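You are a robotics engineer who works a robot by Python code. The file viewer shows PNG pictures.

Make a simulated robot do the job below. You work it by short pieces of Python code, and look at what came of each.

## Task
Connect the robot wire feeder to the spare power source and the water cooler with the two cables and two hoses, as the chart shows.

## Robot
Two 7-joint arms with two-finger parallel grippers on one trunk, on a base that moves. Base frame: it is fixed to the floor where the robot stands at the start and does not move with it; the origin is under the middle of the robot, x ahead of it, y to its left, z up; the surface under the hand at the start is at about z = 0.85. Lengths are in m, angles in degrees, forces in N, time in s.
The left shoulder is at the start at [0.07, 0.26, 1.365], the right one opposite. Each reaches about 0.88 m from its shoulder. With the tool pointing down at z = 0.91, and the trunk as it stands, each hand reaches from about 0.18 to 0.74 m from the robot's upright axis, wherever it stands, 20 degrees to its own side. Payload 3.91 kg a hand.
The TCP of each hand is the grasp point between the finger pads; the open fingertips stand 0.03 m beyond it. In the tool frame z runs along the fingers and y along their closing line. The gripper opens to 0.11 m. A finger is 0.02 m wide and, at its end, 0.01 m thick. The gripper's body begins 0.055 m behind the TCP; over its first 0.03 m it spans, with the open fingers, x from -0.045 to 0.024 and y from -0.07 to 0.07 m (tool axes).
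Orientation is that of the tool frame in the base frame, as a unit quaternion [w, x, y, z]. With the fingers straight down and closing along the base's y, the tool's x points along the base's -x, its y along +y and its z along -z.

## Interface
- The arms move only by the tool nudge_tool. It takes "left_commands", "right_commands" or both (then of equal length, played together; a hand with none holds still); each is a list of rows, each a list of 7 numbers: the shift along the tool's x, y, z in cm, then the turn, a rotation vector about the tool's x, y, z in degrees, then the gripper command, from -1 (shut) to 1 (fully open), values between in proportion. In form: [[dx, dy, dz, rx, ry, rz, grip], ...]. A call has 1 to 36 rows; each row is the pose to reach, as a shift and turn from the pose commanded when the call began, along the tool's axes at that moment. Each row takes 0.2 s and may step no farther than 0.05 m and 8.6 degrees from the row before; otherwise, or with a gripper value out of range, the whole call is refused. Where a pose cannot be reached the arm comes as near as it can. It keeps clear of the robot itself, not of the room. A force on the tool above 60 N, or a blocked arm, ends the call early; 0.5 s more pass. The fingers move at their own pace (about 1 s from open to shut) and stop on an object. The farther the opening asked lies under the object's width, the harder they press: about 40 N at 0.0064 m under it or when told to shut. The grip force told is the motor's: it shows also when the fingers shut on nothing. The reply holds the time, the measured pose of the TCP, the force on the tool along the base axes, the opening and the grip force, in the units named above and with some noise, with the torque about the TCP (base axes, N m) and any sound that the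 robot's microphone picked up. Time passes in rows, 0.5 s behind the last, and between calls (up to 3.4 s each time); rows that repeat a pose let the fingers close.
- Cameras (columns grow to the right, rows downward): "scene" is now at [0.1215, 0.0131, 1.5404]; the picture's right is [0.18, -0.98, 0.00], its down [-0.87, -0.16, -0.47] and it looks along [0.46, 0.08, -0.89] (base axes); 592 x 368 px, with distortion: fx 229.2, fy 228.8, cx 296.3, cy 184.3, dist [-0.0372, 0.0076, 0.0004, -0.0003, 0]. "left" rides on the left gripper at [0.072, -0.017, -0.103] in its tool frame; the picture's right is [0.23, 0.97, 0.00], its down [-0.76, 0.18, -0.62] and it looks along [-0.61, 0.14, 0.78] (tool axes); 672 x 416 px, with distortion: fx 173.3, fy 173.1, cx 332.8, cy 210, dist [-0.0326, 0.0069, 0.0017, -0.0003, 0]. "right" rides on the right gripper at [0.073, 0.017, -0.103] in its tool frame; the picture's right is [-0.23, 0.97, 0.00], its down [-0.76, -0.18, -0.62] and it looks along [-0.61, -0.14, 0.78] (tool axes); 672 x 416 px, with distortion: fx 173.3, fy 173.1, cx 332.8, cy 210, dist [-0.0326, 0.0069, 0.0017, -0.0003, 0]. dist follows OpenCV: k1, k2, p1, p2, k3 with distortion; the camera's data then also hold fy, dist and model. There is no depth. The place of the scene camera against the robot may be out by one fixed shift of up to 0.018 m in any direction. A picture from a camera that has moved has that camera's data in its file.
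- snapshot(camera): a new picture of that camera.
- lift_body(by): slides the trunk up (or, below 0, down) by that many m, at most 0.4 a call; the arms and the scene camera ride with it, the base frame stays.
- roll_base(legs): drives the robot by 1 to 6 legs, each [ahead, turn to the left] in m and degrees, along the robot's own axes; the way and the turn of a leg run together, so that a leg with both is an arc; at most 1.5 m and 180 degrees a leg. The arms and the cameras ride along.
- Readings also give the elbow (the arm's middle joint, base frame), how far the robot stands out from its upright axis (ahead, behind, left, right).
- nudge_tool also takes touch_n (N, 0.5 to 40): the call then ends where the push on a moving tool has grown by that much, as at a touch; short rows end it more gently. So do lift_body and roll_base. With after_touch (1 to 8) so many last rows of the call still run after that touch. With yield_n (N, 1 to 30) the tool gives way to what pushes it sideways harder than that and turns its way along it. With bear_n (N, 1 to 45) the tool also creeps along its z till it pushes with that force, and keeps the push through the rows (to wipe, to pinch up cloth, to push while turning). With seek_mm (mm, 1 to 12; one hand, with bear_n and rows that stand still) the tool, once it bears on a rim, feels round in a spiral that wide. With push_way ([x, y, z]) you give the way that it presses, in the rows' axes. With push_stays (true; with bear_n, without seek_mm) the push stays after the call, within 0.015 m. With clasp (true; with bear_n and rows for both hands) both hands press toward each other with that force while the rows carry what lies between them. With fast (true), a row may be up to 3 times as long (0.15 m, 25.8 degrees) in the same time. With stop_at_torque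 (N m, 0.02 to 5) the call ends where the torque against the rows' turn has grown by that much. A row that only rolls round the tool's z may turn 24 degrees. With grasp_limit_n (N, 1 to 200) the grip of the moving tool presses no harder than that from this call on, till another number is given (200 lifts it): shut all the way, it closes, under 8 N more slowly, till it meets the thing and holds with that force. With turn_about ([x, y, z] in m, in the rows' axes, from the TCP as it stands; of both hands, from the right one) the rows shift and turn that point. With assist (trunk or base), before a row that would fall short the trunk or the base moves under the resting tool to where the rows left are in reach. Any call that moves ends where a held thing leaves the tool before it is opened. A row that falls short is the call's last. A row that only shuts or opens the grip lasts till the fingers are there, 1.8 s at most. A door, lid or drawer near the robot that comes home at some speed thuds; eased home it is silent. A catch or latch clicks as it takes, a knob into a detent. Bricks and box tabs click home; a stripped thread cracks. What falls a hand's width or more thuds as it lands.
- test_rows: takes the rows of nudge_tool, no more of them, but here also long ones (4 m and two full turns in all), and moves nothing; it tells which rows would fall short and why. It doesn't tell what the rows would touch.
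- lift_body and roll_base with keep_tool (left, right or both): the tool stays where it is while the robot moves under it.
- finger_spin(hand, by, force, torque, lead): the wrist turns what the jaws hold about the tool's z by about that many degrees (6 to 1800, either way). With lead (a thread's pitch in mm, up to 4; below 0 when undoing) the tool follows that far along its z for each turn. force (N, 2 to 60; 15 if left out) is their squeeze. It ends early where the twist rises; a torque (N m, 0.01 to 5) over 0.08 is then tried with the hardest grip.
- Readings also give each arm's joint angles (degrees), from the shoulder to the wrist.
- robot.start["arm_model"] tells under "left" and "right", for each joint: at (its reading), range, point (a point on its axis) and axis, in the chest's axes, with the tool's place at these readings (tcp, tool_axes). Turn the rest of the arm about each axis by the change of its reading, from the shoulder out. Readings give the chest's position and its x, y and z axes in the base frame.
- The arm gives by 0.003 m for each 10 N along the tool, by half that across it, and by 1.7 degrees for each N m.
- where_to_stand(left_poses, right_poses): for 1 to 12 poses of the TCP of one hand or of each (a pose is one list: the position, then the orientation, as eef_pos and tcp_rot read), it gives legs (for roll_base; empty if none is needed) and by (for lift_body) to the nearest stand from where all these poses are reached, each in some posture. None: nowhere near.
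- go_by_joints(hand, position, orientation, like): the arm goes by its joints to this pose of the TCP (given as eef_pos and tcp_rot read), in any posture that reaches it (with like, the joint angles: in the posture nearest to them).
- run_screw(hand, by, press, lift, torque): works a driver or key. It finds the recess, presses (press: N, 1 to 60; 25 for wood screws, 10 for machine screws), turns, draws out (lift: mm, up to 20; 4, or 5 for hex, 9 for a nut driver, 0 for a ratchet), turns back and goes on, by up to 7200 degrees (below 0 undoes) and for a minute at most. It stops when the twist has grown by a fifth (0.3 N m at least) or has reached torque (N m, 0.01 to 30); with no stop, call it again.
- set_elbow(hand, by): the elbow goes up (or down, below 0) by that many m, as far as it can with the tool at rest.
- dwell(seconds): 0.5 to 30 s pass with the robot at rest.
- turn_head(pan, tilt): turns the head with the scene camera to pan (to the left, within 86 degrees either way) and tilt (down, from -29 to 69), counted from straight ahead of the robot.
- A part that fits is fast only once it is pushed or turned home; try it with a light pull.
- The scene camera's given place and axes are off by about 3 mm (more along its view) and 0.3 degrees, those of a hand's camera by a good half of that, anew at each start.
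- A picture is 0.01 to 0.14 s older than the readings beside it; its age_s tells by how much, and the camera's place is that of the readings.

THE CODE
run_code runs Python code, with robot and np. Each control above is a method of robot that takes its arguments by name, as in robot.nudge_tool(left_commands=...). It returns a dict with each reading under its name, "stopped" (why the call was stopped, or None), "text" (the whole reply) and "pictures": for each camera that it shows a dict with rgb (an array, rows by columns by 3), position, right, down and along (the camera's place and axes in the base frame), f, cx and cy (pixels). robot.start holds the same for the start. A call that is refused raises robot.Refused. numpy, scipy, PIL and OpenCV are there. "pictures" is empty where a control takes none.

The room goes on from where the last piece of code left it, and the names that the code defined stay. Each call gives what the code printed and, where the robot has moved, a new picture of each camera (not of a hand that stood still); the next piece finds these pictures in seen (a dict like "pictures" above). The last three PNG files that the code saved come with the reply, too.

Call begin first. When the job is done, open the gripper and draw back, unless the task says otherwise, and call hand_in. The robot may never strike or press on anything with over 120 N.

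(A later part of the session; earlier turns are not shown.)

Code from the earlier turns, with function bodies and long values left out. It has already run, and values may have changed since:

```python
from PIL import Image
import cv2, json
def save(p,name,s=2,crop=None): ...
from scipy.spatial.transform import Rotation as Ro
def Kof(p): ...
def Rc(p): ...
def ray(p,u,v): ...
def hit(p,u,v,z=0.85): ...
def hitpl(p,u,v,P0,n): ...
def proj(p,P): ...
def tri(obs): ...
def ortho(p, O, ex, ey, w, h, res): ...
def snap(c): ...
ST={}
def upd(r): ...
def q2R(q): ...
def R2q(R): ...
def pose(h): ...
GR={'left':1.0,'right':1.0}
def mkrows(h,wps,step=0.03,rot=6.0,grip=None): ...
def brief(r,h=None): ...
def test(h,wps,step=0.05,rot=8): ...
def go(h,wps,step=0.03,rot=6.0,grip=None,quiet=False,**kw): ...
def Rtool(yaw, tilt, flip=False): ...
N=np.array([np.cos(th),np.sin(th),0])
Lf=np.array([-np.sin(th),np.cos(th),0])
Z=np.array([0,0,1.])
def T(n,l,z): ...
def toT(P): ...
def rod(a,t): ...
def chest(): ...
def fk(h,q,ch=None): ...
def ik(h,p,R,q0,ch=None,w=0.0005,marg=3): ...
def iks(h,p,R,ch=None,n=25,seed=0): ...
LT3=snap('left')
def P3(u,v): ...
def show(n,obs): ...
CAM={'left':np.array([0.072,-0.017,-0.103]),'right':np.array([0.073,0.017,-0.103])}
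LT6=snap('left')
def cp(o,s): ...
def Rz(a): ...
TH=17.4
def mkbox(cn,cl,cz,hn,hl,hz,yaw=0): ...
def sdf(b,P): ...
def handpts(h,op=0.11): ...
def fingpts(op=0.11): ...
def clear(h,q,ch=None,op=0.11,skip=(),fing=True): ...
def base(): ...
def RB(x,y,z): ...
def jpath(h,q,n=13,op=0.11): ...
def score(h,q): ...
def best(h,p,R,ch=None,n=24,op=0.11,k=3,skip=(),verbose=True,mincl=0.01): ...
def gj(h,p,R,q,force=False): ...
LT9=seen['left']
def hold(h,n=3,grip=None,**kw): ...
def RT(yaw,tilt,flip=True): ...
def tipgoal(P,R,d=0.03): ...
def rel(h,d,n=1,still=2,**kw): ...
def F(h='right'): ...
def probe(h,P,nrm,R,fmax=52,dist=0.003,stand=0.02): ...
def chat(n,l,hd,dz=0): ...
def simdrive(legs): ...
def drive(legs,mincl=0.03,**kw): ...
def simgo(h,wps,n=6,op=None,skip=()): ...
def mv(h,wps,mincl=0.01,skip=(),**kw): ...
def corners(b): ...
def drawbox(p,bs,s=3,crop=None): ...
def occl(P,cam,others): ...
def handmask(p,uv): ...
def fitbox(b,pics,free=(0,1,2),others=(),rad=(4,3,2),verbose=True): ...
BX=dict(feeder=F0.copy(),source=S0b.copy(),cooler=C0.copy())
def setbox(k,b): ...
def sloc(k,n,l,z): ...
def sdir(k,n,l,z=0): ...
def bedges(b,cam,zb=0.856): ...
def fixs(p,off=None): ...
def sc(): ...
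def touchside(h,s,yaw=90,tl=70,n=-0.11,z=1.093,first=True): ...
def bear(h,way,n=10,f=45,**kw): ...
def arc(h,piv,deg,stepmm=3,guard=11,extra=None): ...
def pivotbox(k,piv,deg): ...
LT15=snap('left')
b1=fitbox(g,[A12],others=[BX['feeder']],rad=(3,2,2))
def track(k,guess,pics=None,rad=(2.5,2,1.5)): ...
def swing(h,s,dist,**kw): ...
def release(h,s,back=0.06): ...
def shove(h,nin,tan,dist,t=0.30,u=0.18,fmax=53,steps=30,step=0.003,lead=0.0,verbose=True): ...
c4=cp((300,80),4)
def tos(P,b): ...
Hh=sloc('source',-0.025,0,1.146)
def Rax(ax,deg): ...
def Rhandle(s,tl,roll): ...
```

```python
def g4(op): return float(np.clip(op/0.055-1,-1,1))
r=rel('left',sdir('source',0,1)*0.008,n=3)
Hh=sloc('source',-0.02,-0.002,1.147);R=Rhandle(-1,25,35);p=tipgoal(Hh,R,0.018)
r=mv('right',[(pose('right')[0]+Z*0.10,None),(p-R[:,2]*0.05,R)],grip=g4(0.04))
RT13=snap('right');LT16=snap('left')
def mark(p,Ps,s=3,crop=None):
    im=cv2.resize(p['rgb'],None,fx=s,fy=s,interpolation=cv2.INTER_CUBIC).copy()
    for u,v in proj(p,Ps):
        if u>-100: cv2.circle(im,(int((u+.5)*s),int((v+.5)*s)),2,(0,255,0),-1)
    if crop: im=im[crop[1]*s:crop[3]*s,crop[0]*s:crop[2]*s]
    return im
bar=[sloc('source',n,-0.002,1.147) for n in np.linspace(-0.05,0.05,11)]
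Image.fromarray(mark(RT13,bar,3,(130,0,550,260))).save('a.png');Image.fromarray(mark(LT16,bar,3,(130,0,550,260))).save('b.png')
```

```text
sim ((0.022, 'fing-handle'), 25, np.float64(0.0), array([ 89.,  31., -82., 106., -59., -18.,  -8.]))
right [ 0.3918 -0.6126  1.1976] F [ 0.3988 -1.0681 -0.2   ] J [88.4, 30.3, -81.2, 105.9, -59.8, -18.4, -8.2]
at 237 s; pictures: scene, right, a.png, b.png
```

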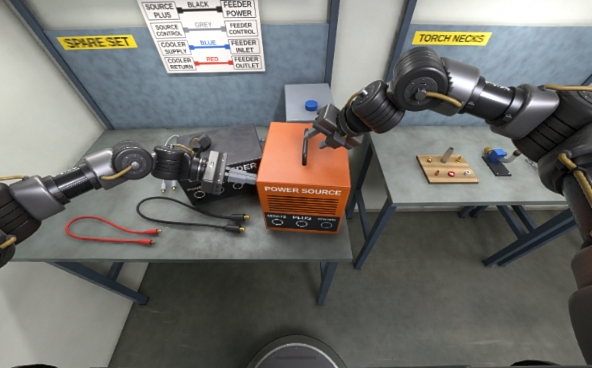

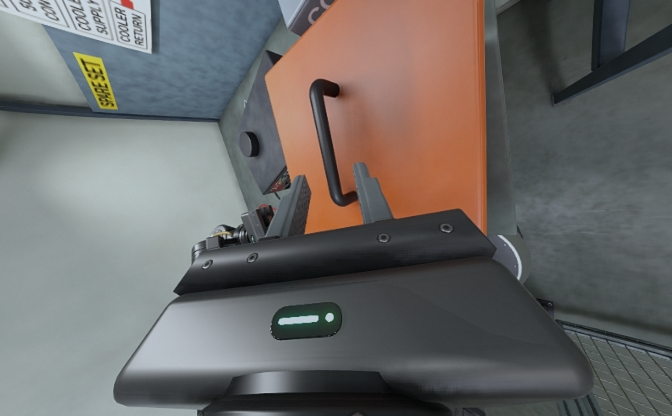

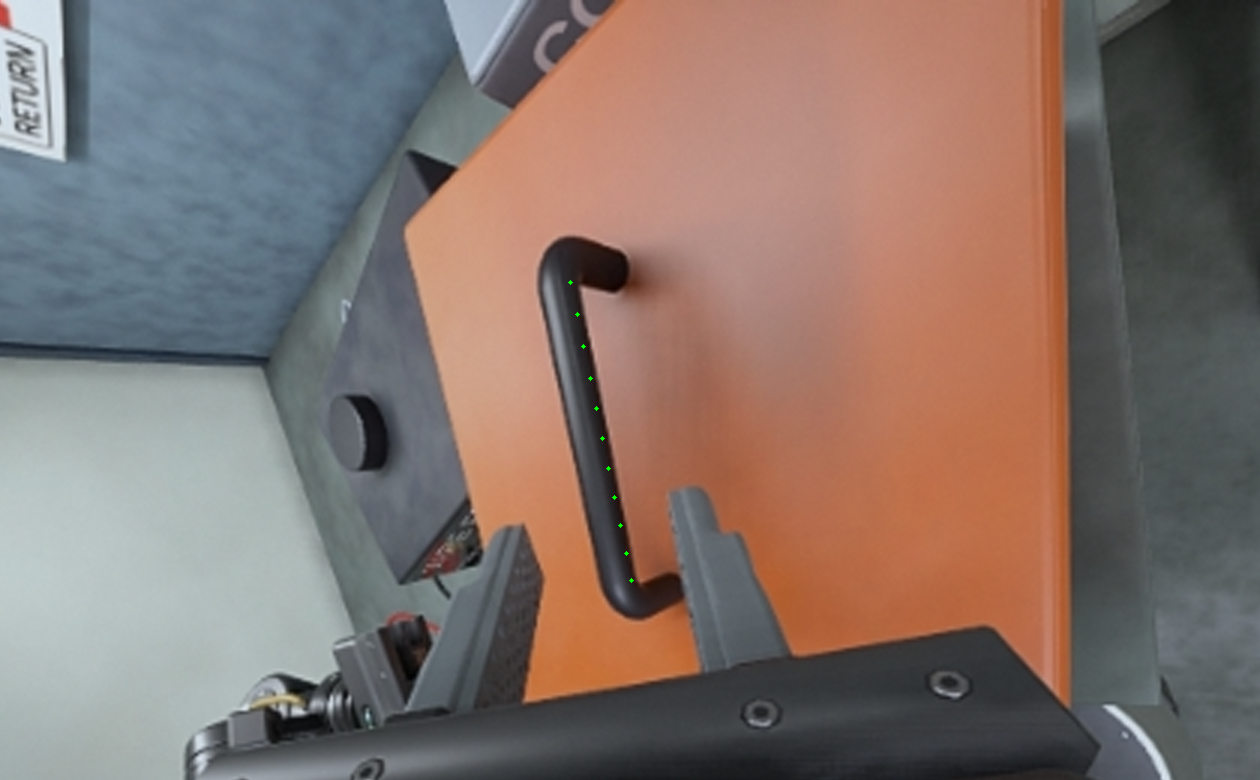

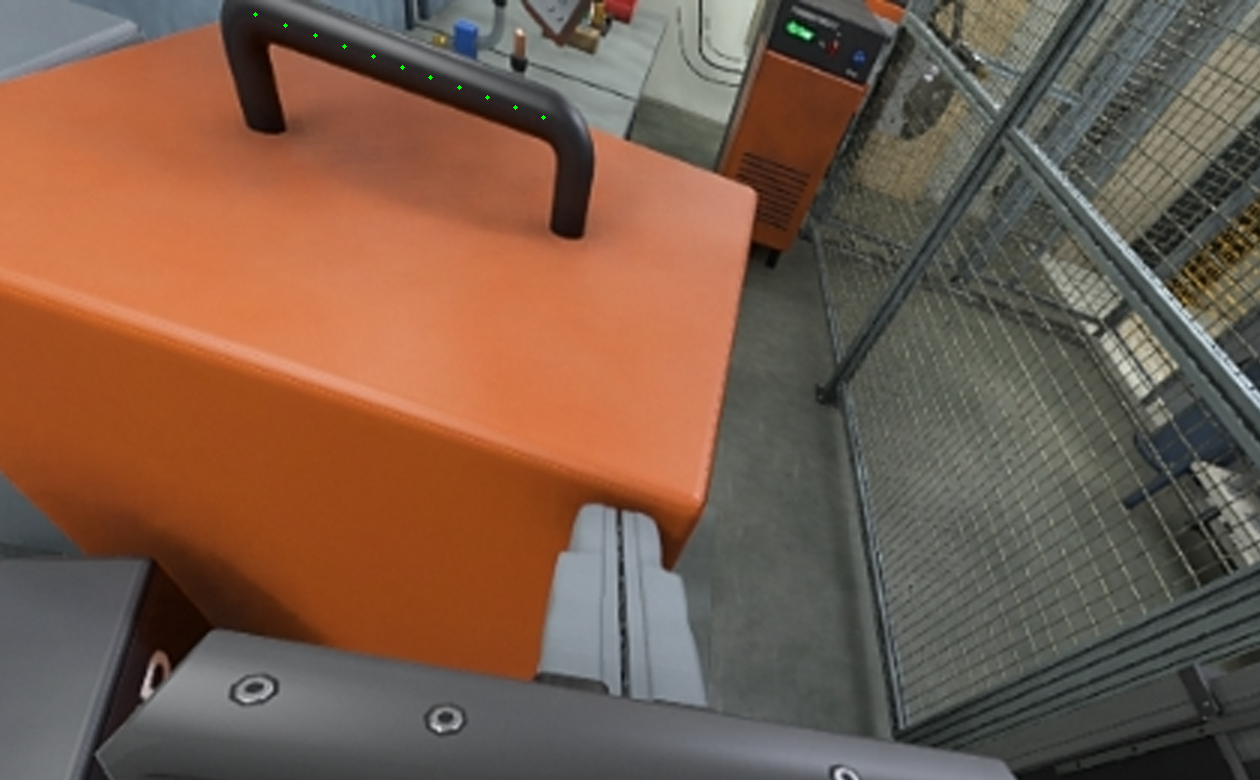

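```python
Hh=sloc('source',-0.02,0.0,1.150);p=tipgoal(Hh,R,0.016)
r=go('right',[(p,R)],step=0.004,touch_n=6,quiet=True)
r=hold('right',6,grip=-1);brief(r,'right')
def app(h): return -np.array(ST[h+'_wrist_force'])
def ramp(h,Ft,n=8,K=3000,clip=0.005,tol=3.5):
    for i in range(n):
        e=Ft-app(h)
        if np.linalg.norm(e)<tol: break
        d=e/K;d*=min(1,clip/np.linalg.norm(d));p0=pose(h)[0]
        r=rel(h,d,n=3,still=2);print('ramp',toT(app(h)).round(1),toT(pose(h)[0]-p0),ST[h+'_opening'],ST[h+'_ft_torque'],r['stopped'])
        if r['stopped']: break
ramp('right',Z*26+sdir('source',-0.6,-0.8)*16)
```

```text
right p [0.5717, -0.4361, 1.1625] F [-0.3, -4.4, -0.3] T [-0.07, 0.12, -0.21] open 0.0137 39.9 J [84.7, 25.6, -82.8, 98.1, -55.8, -20.3, -13.5] elb [0.4815, -0.8291, 1.3431]
  stopped: None | ["right joints allow a turn about the tool's z of: [200.0, -170.0]", 'stops so far: 3, the hardest at 80 N']
ramp [-0.7 -1.  11. ] [0. 0. 0.] 0.0137 [-0.09, 0.09, -0.24] None
ramp [-3.5 -5.8 18.5] [0.     0.     0.0001] 0.0137 [-0.12, 0.05, -0.25] None
ramp [ -7.1 -10.7  24.5] [ 0.0001 -0.      0.    ] 0.0137 [-0.17, 0.17, -0.27] None
ramp [ -8.4 -10.9  23.3] [0.     0.     0.0001] 0.0137 [-0.12, 0.17, -0.18] None
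ramp [-10.3 -11.8  23.3] [0. 0. 0.] 0.0137 [-0.13, 0.11, -0.2] None
at 248 s; pictures: scene, right, left
```

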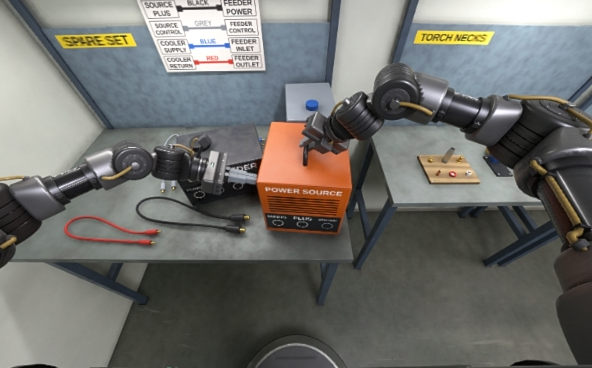

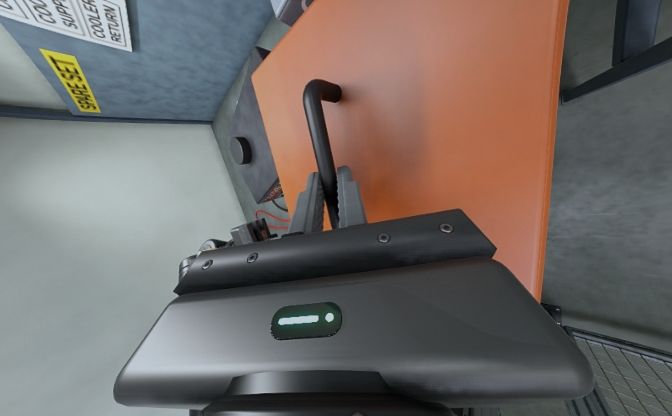

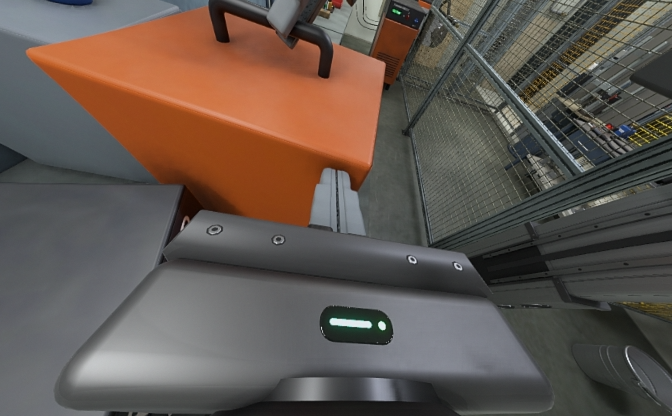

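```python
def rel2(ds,n=3,still=1):
    kw={}
    for h,(d,rv) in ds.items():
        R=pose(h)[1];a=R.T@np.array(d)*100;b=R.T@np.array(rv,float)
        rows=[[*map(float,a*(i+1)/n),*map(float,b*(i+1)/n),float(GR[h])] for i in range(n)];kw[h+'_commands']=rows+[rows[-1]]*still
    return upd(robot.nudge_tool(**kw))
def duo(hp,hh,piv,deg,nin,tan,U=26,Hf=17,t=0.25,u=0.15,dth=0.8,fmax=44,steps=40,verbose=True):
    # hp pushes with its fingertips, hh holds the handle; the box turns by deg about piv
    sg=np.sign(deg);tipf=lambda:pose(hp)[0]+pose(hp)[1][:,2]*0.03
    t0=tipf();h0=pose(hh)[0];ang=0;moving=False;mx=[0,0]
    def ang_of(a,b): a=(a-piv)[:2];b=(b-piv)[:2];return np.degrees(np.arctan2(a[0]*b[1]-a[1]*b[0],a@b))
    for i in range(steps):
        if sg*ang>=abs(deg)-0.25: print('reached');break
        f=app(hp);g=app(hh);Q=Rz(ang);n_,t_=Q@nin,Q@tan
        if np.linalg.norm(f)>fmax: print('force cap');break
        a=sg*min(dth,abs(deg)-sg*ang) if moving else 0
        tp=tipf();dp=Rz(a)@(tp-piv)+piv-tp
        ph=pose(hh)[0];dh=Rz(a)@(ph-piv)+piv-ph;tr=np.cross(Z*sg,(ph-piv)*np.array([1,1,0]));tr/=np.linalg.norm(tr)
        fn=f@n_
        if not moving: dn=0.007 if fn<14 else 0.003;dp=dp+n_*dn;fn+=dn*1500
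        dp=dp+t_*np.clip((t*fn-f@t_)/4000,-0.002,0.002)+Z*np.clip((u*fn-f[2])/6000,-0.0015,0.0015)
        e=(Z*U+tr*Hf-g)/4500;e*=min(1,0.003/(np.linalg.norm(e)+1e-9));dh=dh+e
        r=rel2({hp:(dp,Z*a*0),hh:(dh,Z*a)},n=4)
        na=ang_of(t0,tipf());moving=sg*(na-ang)>0.15;ang=na
        mx=[max(mx[0],np.linalg.norm(app(hp))),max(mx[1],np.linalg.norm(app(hh)))]
        if verbose: print(i,'ang',round(ang,2),round(ang_of(h0,pose(hh)[0]),2),'push',toT(app(hp)).round(0),'hold',toT(app(hh)).round(0),'dz',round((pose(hh)[0]-h0)[2],4),ST[hh+'_opening'])
        if r['stopped']: print(r['stopped']);break
    print('turned',round(ang,2),'steps',i,'max',np.round(mx))
    return ang
piv=sloc('source',0.113,-0.102,0)
r=rel('left',sdir('source',0,-1)*0.004,n=3)
ang=duo('left','right',piv,4.5,sdir('source',0,-1),sdir('source',-1,0))
track('source',pivotbox('source',piv,ang))
```

```text
0 ang 0.03 0.0 push [ -2. -16.   1.] hold [-9. -6. 24.] dz 0.0 0.0137
1 ang 0.06 0.0 push [ -5. -18.   0.] hold [-9. -8. 24.] dz 0.0 0.0137
2 ang 0.08 0.0 push [ -3. -24.  -1.] hold [-12.  -9.  25.] dz 0.0 0.0137
3 ang 0.11 0.0 push [ -7. -27.   3.] hold [-9. -9. 26.] dz 0.0001 0.0137
4 ang 0.13 0.0 push [ -7. -34.   3.] hold [-8. -7. 25.] dz 0.0001 0.0137
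5 ang 1.46 1.34 push [ -3. -33.   2.] hold [-6. -8. 26.] dz -0.0013 0.0136
6 ang 1.35 1.38 push [ -9. -32.   5.] hold [ -8. -11.  23.] dz -0.0012 0.0139
7 ang 2.89 2.83 push [ -1. -30.   5.] hold [-6. -9. 27.] dz -0.0002 0.0139
8 ang 3.71 4.25 push [ -1. -29.   5.] hold [ -6. -10.  27.] dz -0.0003 0.0139
9 ang 4.95 4.98 push [ -1. -30.   6.] hold [ -5. -11.  26.] dz -0.0003 0.0139
reached
turned 4.95 steps 10 max [34. 30.]
[ 0.4325 -0.5864  0.159   0.1343  0.1238  1.112 ] n 94 med 0.27
source from start [-0.0293  0.0025  0.5069]
at 260 s; pictures: scene, right, left
```

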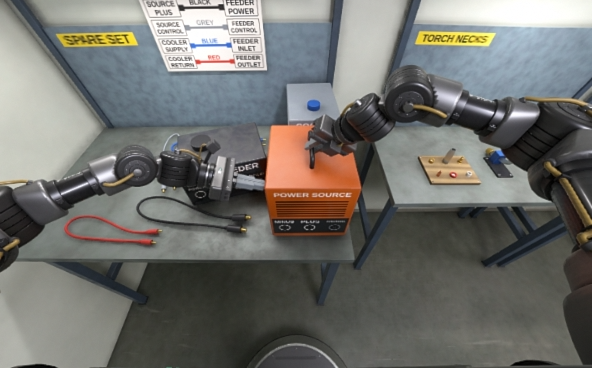

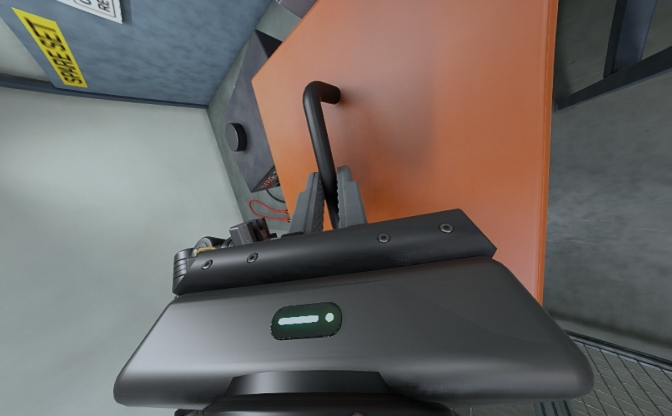

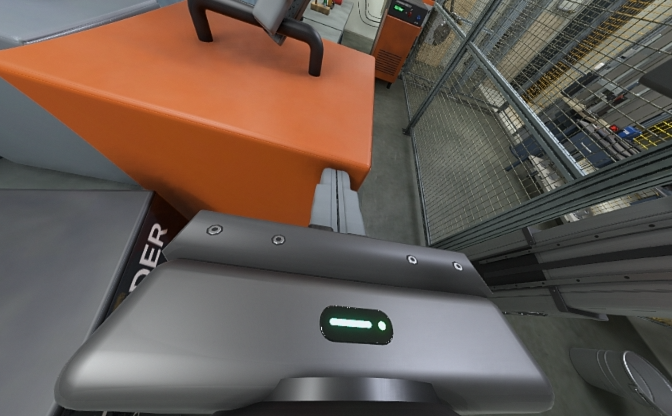

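```python
SIDE={'left':1,'right':-1}
def letgo_handle(h):
    for i in range(8):
        e=-app(h)
        if np.linalg.norm(e)<4: break
        d=e/3000;d*=min(1,0.005/np.linalg.norm(d));rel(h,d,n=2,still=1)
    hold(h,4,grip=g4(0.04));p,R=pose(h)
    return go(h,[(p-R[:,2]*0.06,R)],step=0.015,quiet=True)
def grab_handle(h,n=-0.02):
    s=SIDE[h];Hh=sloc('source',n,0.0,1.150);R=Rhandle(s,25,35);p=tipgoal(Hh,R,0.016)
    p0=pose(h)[0];up=p0.copy();up[2]=max(p0[2],1.20)
    r=mv(h,[(up,None),(p-R[:,2]*0.055,R)],grip=g4(0.04))
    if not r: return None
    r=go(h,[(p,R)],step=0.005,touch_n=6,quiet=True)
    if r['stopped']: return None
    r=hold(h,6,grip=-1);print('handle',ST[h+'_opening'],F(h));return r if 0.011<ST[h+'_opening']<0.017 else None
def toside(h,**kw):
    s=SIDE[h];p,R=pose(h)
    P=sloc('source',-0.112,s*0.127,1.096);R2=RT(-s*85+BX['source'][2]*0.5,70)
    r=mv(h,[(tipgoal(P+sdir('source',0,s)*0.06+Z*0.11,R2),R2)],grip=-1)
    if r: return touchside(h,s,yaw=85,n=-0.112,z=1.096,first=False)
release('left',1,0.06);letgo_handle('right')
ok=toside('right')
if ok: ok=grab_handle('left')
print(bool(ok))
```

```text
released [-0.4828  0.4657 -0.2   ] None
sim ((0.049, 'fing-handle'), 29, np.float64(0.0), array([  78.,   64.,  -83.,  100.,  -32.,   44., -119.]))
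right [ 0.3182 -0.8004  1.2171] F [ 0.2335  1.0796 -0.2   ] J [76.4, 63.9, -79.3, 99.8, -34.4, 43.0, -119.7]
sim ((0.021, 'fing-source'), 39, np.float64(0.0), array([  66.,   57.,  -84.,   95.,  -27.,   38., -128.]))
right [ 0.3172 -0.7622  1.1064] F [ 0.0356 -0.2208 -0.2   ] J [66.1, 57.5, -84.9, 95.4, -25.8, 38.0, -127.6]
contact [ 0.3232 -0.7158  1.096 ] face off 0.002 True
sim ((0.026, 'fing-handle'), 18, np.float64(0.0), array([ 85.,  19., -75., 100., -66., -22.,  -8.]))
left [ 0.3854 -0.547   1.1996] F [-0.2806 -0.2265  0.4   ] J [84.2, 19.2, -74.5, 99.9, -65.6, -22.2, -9.7]
handle 0.0137 [-1.1011  3.1745 -0.6   ]
True
at 289 s; pictures: scene, right, left
```

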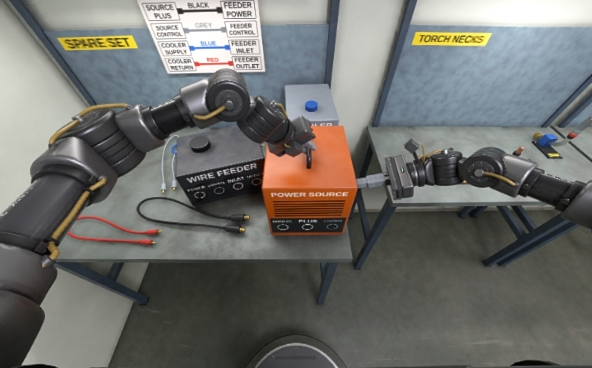

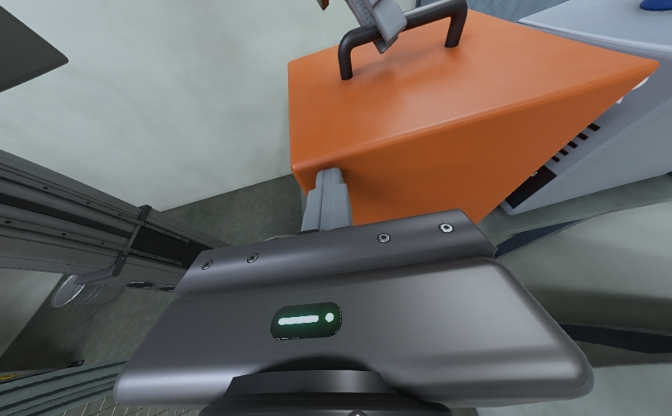

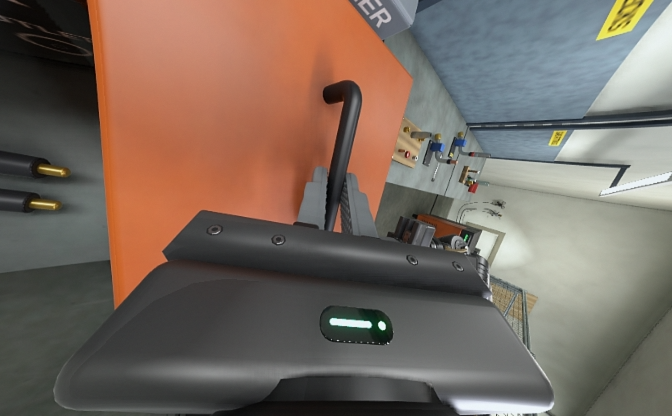

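```python
def walk(hp,deg,**kw):
    s=SIDE[hp];hh='left' if hp=='right' else 'right'
    piv=sloc('source',0.113,-s*0.102,0)
    tr=np.cross(Z*np.sign(deg),(pose(hh)[0]-piv)*np.array([1,1,0]));tr/=np.linalg.norm(tr)
    for i in range(6):
        e=Z*26+tr*15-app(hh)
        if np.linalg.norm(e)<5: break
        d=e/3000;d*=min(1,0.005/np.linalg.norm(d));r=rel(hh,d,n=3,still=1)
    print('hold',toT(app(hh)).round(1))
    ang=duo(hp,hh,piv,deg,sdir('source',0,-s),sdir('source',-1,0),**kw)
    track('source',pivotbox('source',piv,ang))
walk('right',-12.5)
```

```text
hold [-9.4 12.3 25.6]
0 ang -0.37 0.0 push [ 2.  7. -0.] hold [-9. 10. 25.] dz 0.0001 0.0137
1 ang -0.38 0.01 push [-6. 10.  1.] hold [-8. 13. 24.] dz 0.0001 0.0137
2 ang -0.39 0.01 push [-4. 23. -1.] hold [-9.  9. 24.] dz 0.0002 0.0137
3 ang -0.39 0.03 push [-5. 27.  1.] hold [-9. 10. 24.] dz 0.0002 0.0137
4 ang -0.52 0.03 push [-7. 31.  3.] hold [-9. 10. 25.] dz 0.0002 0.0137
5 ang -0.53 0.03 push [-6. 34.  3.] hold [-7.  7. 28.] dz 0.0003 0.0137
6 ang -2.47 -1.88 push [ 7. 33.  4.] hold [-6.  8. 28.] dz 0.0018 0.0137
7 ang -2.48 -1.9 push [-1. 33.  4.] hold [-7.  9. 27.] dz 0.0018 0.0137
8 ang -4.36 -4.33 push [ 8. 34.  6.] hold [-3. 11. 28.] dz 0.0034 0.0138
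9 ang -4.34 -4.28 push [-0. 34.  4.] hold [-5.  6. 23.] dz 0.0034 0.0138
10 ang -4.35 -4.31 push [ 1. 36.  6.] hold [-7.  8. 28.] dz 0.0035 0.0138
11 ang -6.28 -5.63 push [ 4. 35.  5.] hold [-4.  8. 26.] dz 0.0036 0.0138
12 ang -6.28 -5.73 push [-1. 35.  3.] hold [-6. 11. 24.] dz 0.0039 0.0137
13 ang -8.3 -8.57 push [12. 38.  4.] hold [-2.  9. 25.] dz 0.0064 0.0147
14 ang -8.32 -8.58 push [ 4. 37.  6.] hold [-3.  7. 23.] dz 0.0066 0.0144
15 ang -8.51 -8.74 push [ 4. 38.  5.] hold [-6. 10. 24.] dz 0.0067 0.0143
16 ang -11.21 -12.61 push [ 8. 38.  7.] hold [-0.  6. 14.] dz 0.0124 0.014
17 ang -11.24 -12.58 push [-2. 38.  6.] hold [ 2.  3. 13.] dz 0.0127 0.014
18 ang -11.24 -12.9 push [ 1. 41.  4.] hold [-3.  4. 18.] dz 0.0131 0.0141
19 ang -11.64 -20.74 push [ 3. 35.  2.] hold [ 1. -1.  0.] dz 0.0248 0.0001
stopped in row 5 (left hand): the held thing left the tool; the commanded pose is now the measured one
turned -11.64 steps 19 max [42. 30.]
[  0.41    -0.565  -11.6347   0.1343   0.1238   1.112 ] n 93 med 0.23
source from start [ -0.0519   0.0239 -11.2867]
at 317 s; pictures: scene, right, left
```

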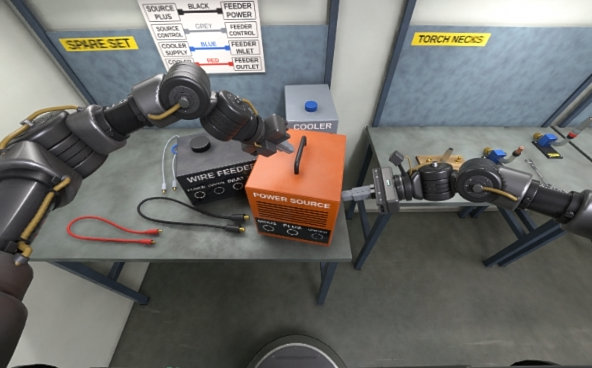

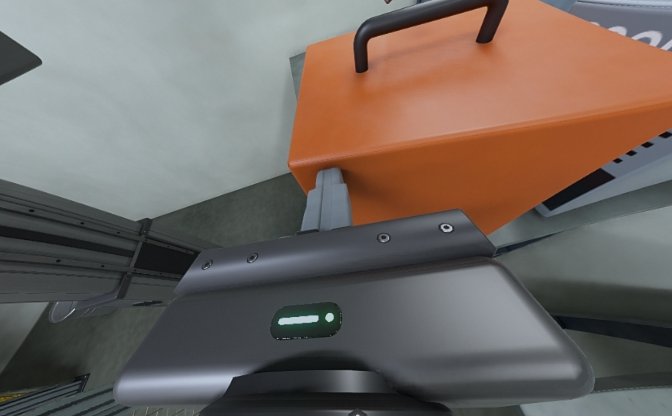

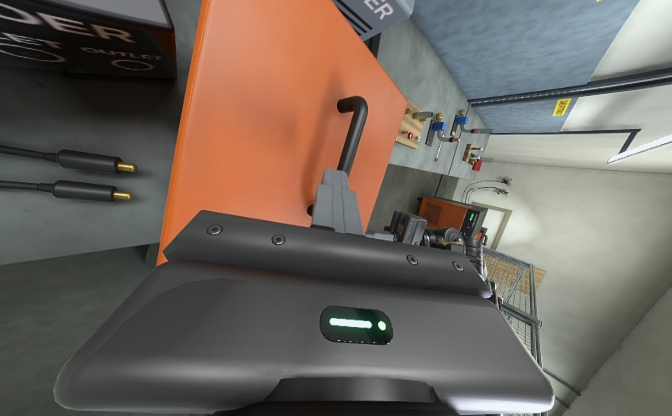

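```python
release('right',-1,0.07)
p,R=pose('left');r=go('left',[(p-R[:,2]*0.05,R)],quiet=True)
R=RT(62,75);tgt=T(0.425,-0.865,1.03)-R@CAM['right'];print(toT(tgt))
r=mv('right',[(T(0.33,-0.82,1.06),R),(tgt,R)],grip=1)
RT14=snap('right');save(RT14,'a.png',4,(200,30,520,230))
b=BX['cooler'];o=ortho(RT14,sloc('cooler',-b[3],0,0.93),-sdir('cooler',0,1),-Z,0.22,0.18,0.0003);save(o,'b.png',1)
```

```text
released [0.0598 0.1908 0.6   ] None
[ 0.4478 -0.7859  0.9328]
sim ((0.052, 'fing-source'), 36, np.float64(0.0), array([  50.,   34.,  -82.,   49.,   -3.,   45., -127.]))
right [ 0.4465 -0.7863  0.9341] F [-0.0655  0.1253 -0.1   ] J [49.4, 34.9, -81.6, 49.1, -4.4, 45.1, -128.0]
at 324 s; pictures: scene, right, left, a.png, b.png
```

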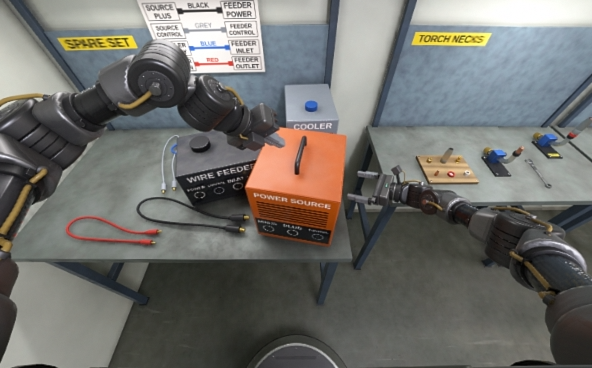

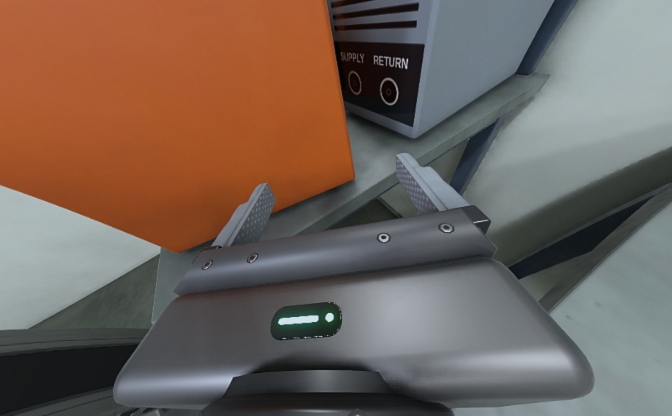

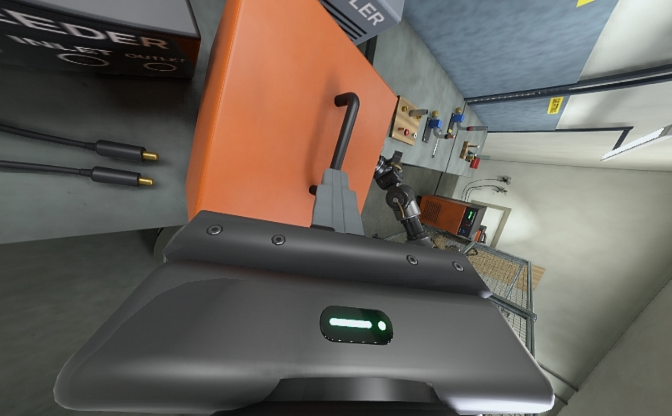

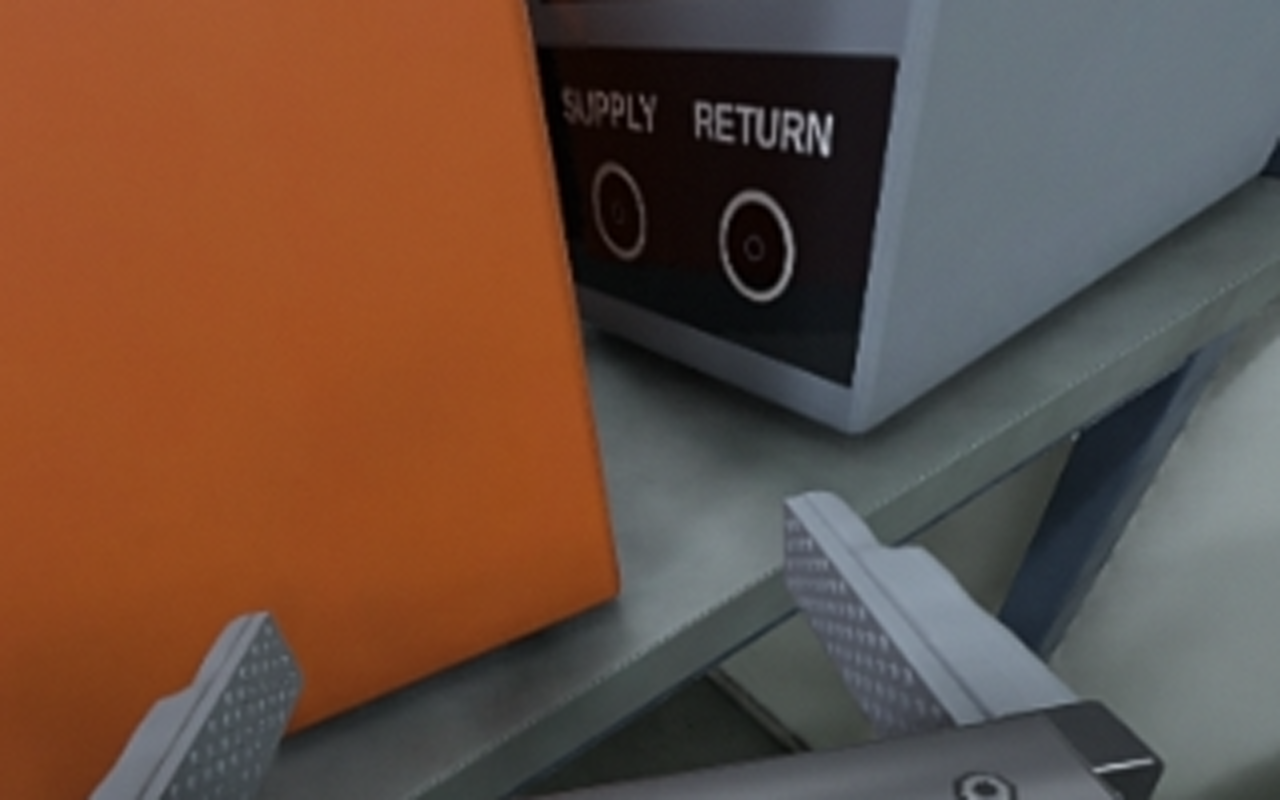

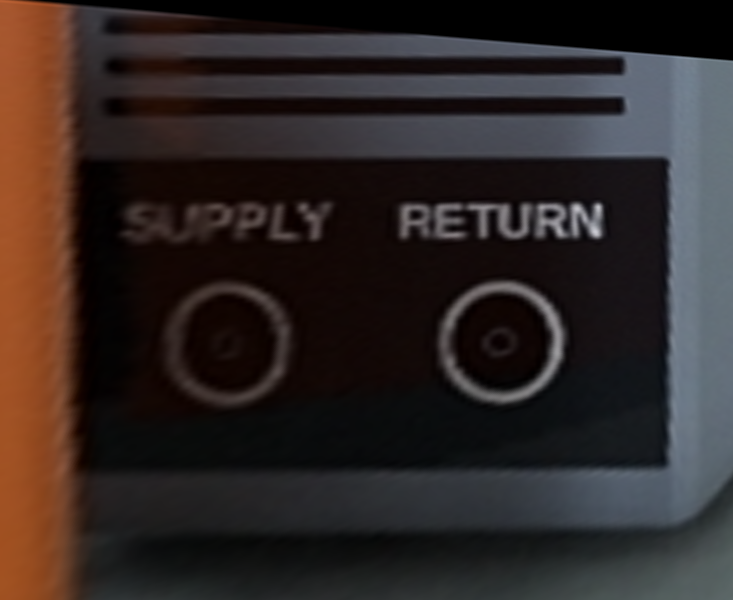

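```python
def topview(p,c,w=0.16,h=0.12,z=0.858,res=0.0002,grid=True):
    o=ortho(p,T(c[0],c[1],z),-Lf,-N,w,h,res).copy();H,W=o.shape[:2]
    if grid:
        for l in np.arange(np.ceil((c[1]-w/2)*100),np.floor((c[1]+w/2)*100)+1):
            x=int(W/2-(l/100-c[1])/res);cv2.line(o,(x,0),(x,8 if l%2 else 16),(255,255,0),1)
            if l%2==0: cv2.putText(o,str(int(l)),(x-12,30),0,0.4,(255,255,0),1)
        for n in np.arange(np.ceil((c[0]-h/2)*100),np.floor((c[0]+h/2)*100)+1):
            y=int(H/2-(n/100-c[0])/res);cv2.line(o,(0,y),(8 if n%2 else 16,y),(255,255,0),1)
            if n%2==0: cv2.putText(o,str(int(n)),(18,y+4),0,0.4,(255,255,0),1)
    return o
LT17=snap('left')
Image.fromarray(np.vstack([np.hstack([topview(LT9,(0.29,-0.05),z=0.859),topview(LT17,(0.35,-0.35),z=0.862)]),np.hstack([topview(LT6,(0.53,-0.02),z=0.859),topview(LT3,(0.80,-0.34),z=0.859)])])).save('a.png')
cam=np.array(sc()['position']);P=T(0.19,-0.62,1.30);v=P-cam;v/=np.linalg.norm(v);print(toT(cam),toT(v))
zt=-Lf-(-Lf@v)*v;zt/=np.linalg.norm(zt)
for sg in(1,-1):
    R=np.c_[np.cross(sg*v,zt),sg*v,zt];print(sg,simgo('left',[(P,R)]))
```

```text
[-0.074  -0.5492  1.5697] [ 0.6876 -0.1843 -0.7023]
1 ((0.051, 'fing-handle'), 11, np.float64(0.0), array([ 40.,  13., -36., 120., -49.,   4., 110.]))
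-1 ((0.051, 'fing-handle'), 21, np.float64(0.0), array([ 53.,  24., -60., 121., -23.,   6., -66.]))
at 324 s; pictures: a.png
```

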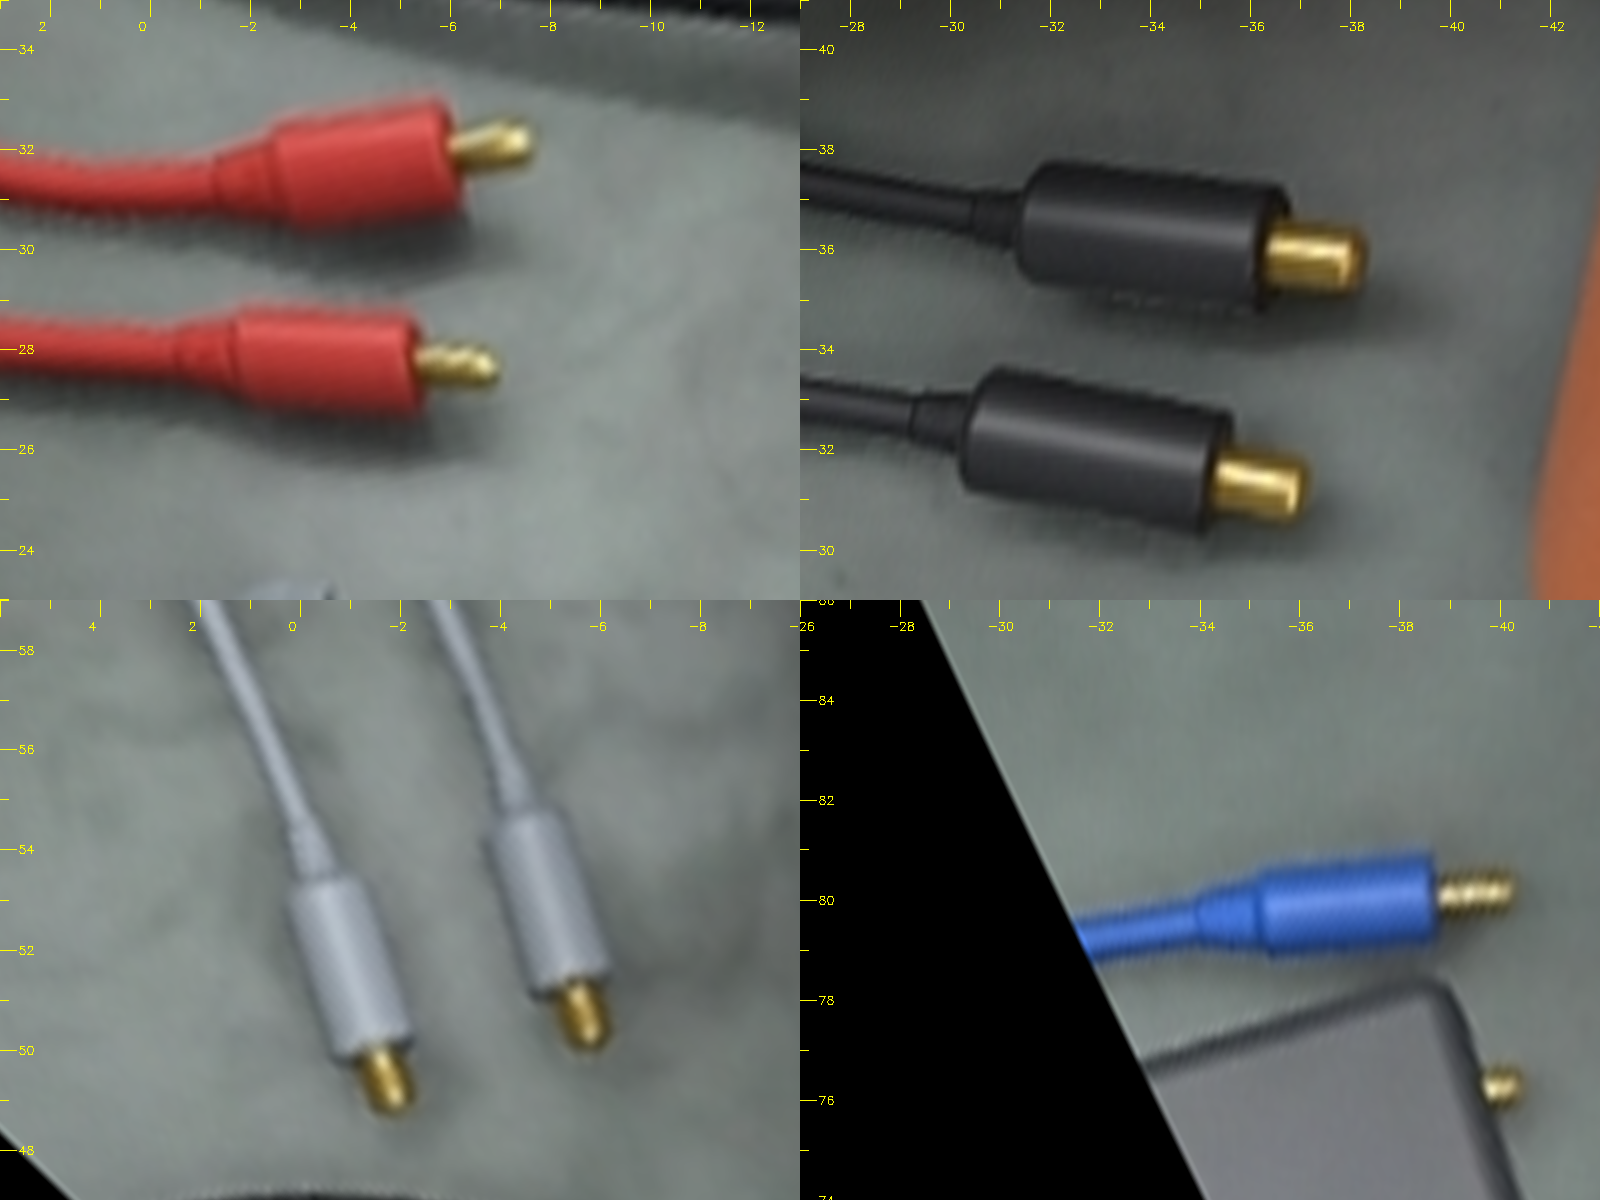

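```python
R1=np.c_[np.cross(-v,zt),-v,zt]
def handview(p,h,ax):
    P,R=pose(h);ex=-R[:,2];ey=-R[:,ax]
    c=P-R[:,2]*0.13;o=ortho(p,c,ex,ey,0.38,0.28,0.0004).copy();H,W=o.shape[:2]
    for zz in np.arange(-30,6,2):
        x=int(W/2+((-zz/100)-0.13)/0.0004);cv2.line(o,(x,0),(x,H),(255,255,0),1) if zz%10==0 else cv2.line(o,(x,0),(x,12),(255,255,0),1);cv2.putText(o,str(zz),(x-10,25),0,0.4,(255,0,0),1)
    for yy in np.arange(-12,13,2):
        y=int(H/2-yy/100/0.0004);cv2.line(o,(0,y),(W if yy in(0,-6,6) else 12,y),(255,255,0),1);cv2.putText(o,str(yy),(14,y+4),0,0.4,(255,0,0),1)
    return o
r=mv('left',[(P,R1)]);o1=handview(sc(),'left',0)
R2=R1@Rz(-90)
r=mv('left',[(P,R2)]);o2=handview(sc(),'left',1)
Image.fromarray(o1).save('a.png');Image.fromarray(o2).save('b.png')
```

```text
sim ((0.051, 'fing-handle'), 21, np.float64(0.0), array([ 53.,  24., -60., 121., -23.,   6., -66.]))
left [ 0.19   -0.6188  1.3021] F [ 0.1068 -0.6623  0.7   ] J [53.8, 24.4, -59.6, 121.5, -22.8, 5.7, -65.4]
sim ((0.085, 'hand-source'), 23, np.float64(0.0), array([ 50.,  22., -54., 121., -28.,   6.,  23.]))
left [ 0.1882 -0.6212  1.2979] F [-0.4301 -0.7036 -0.7   ] J [50.1, 22.4, -54.6, 121.0, -28.0, 5.9, 23.4]
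at 331 s; pictures: scene, left, a.png, b.png
```

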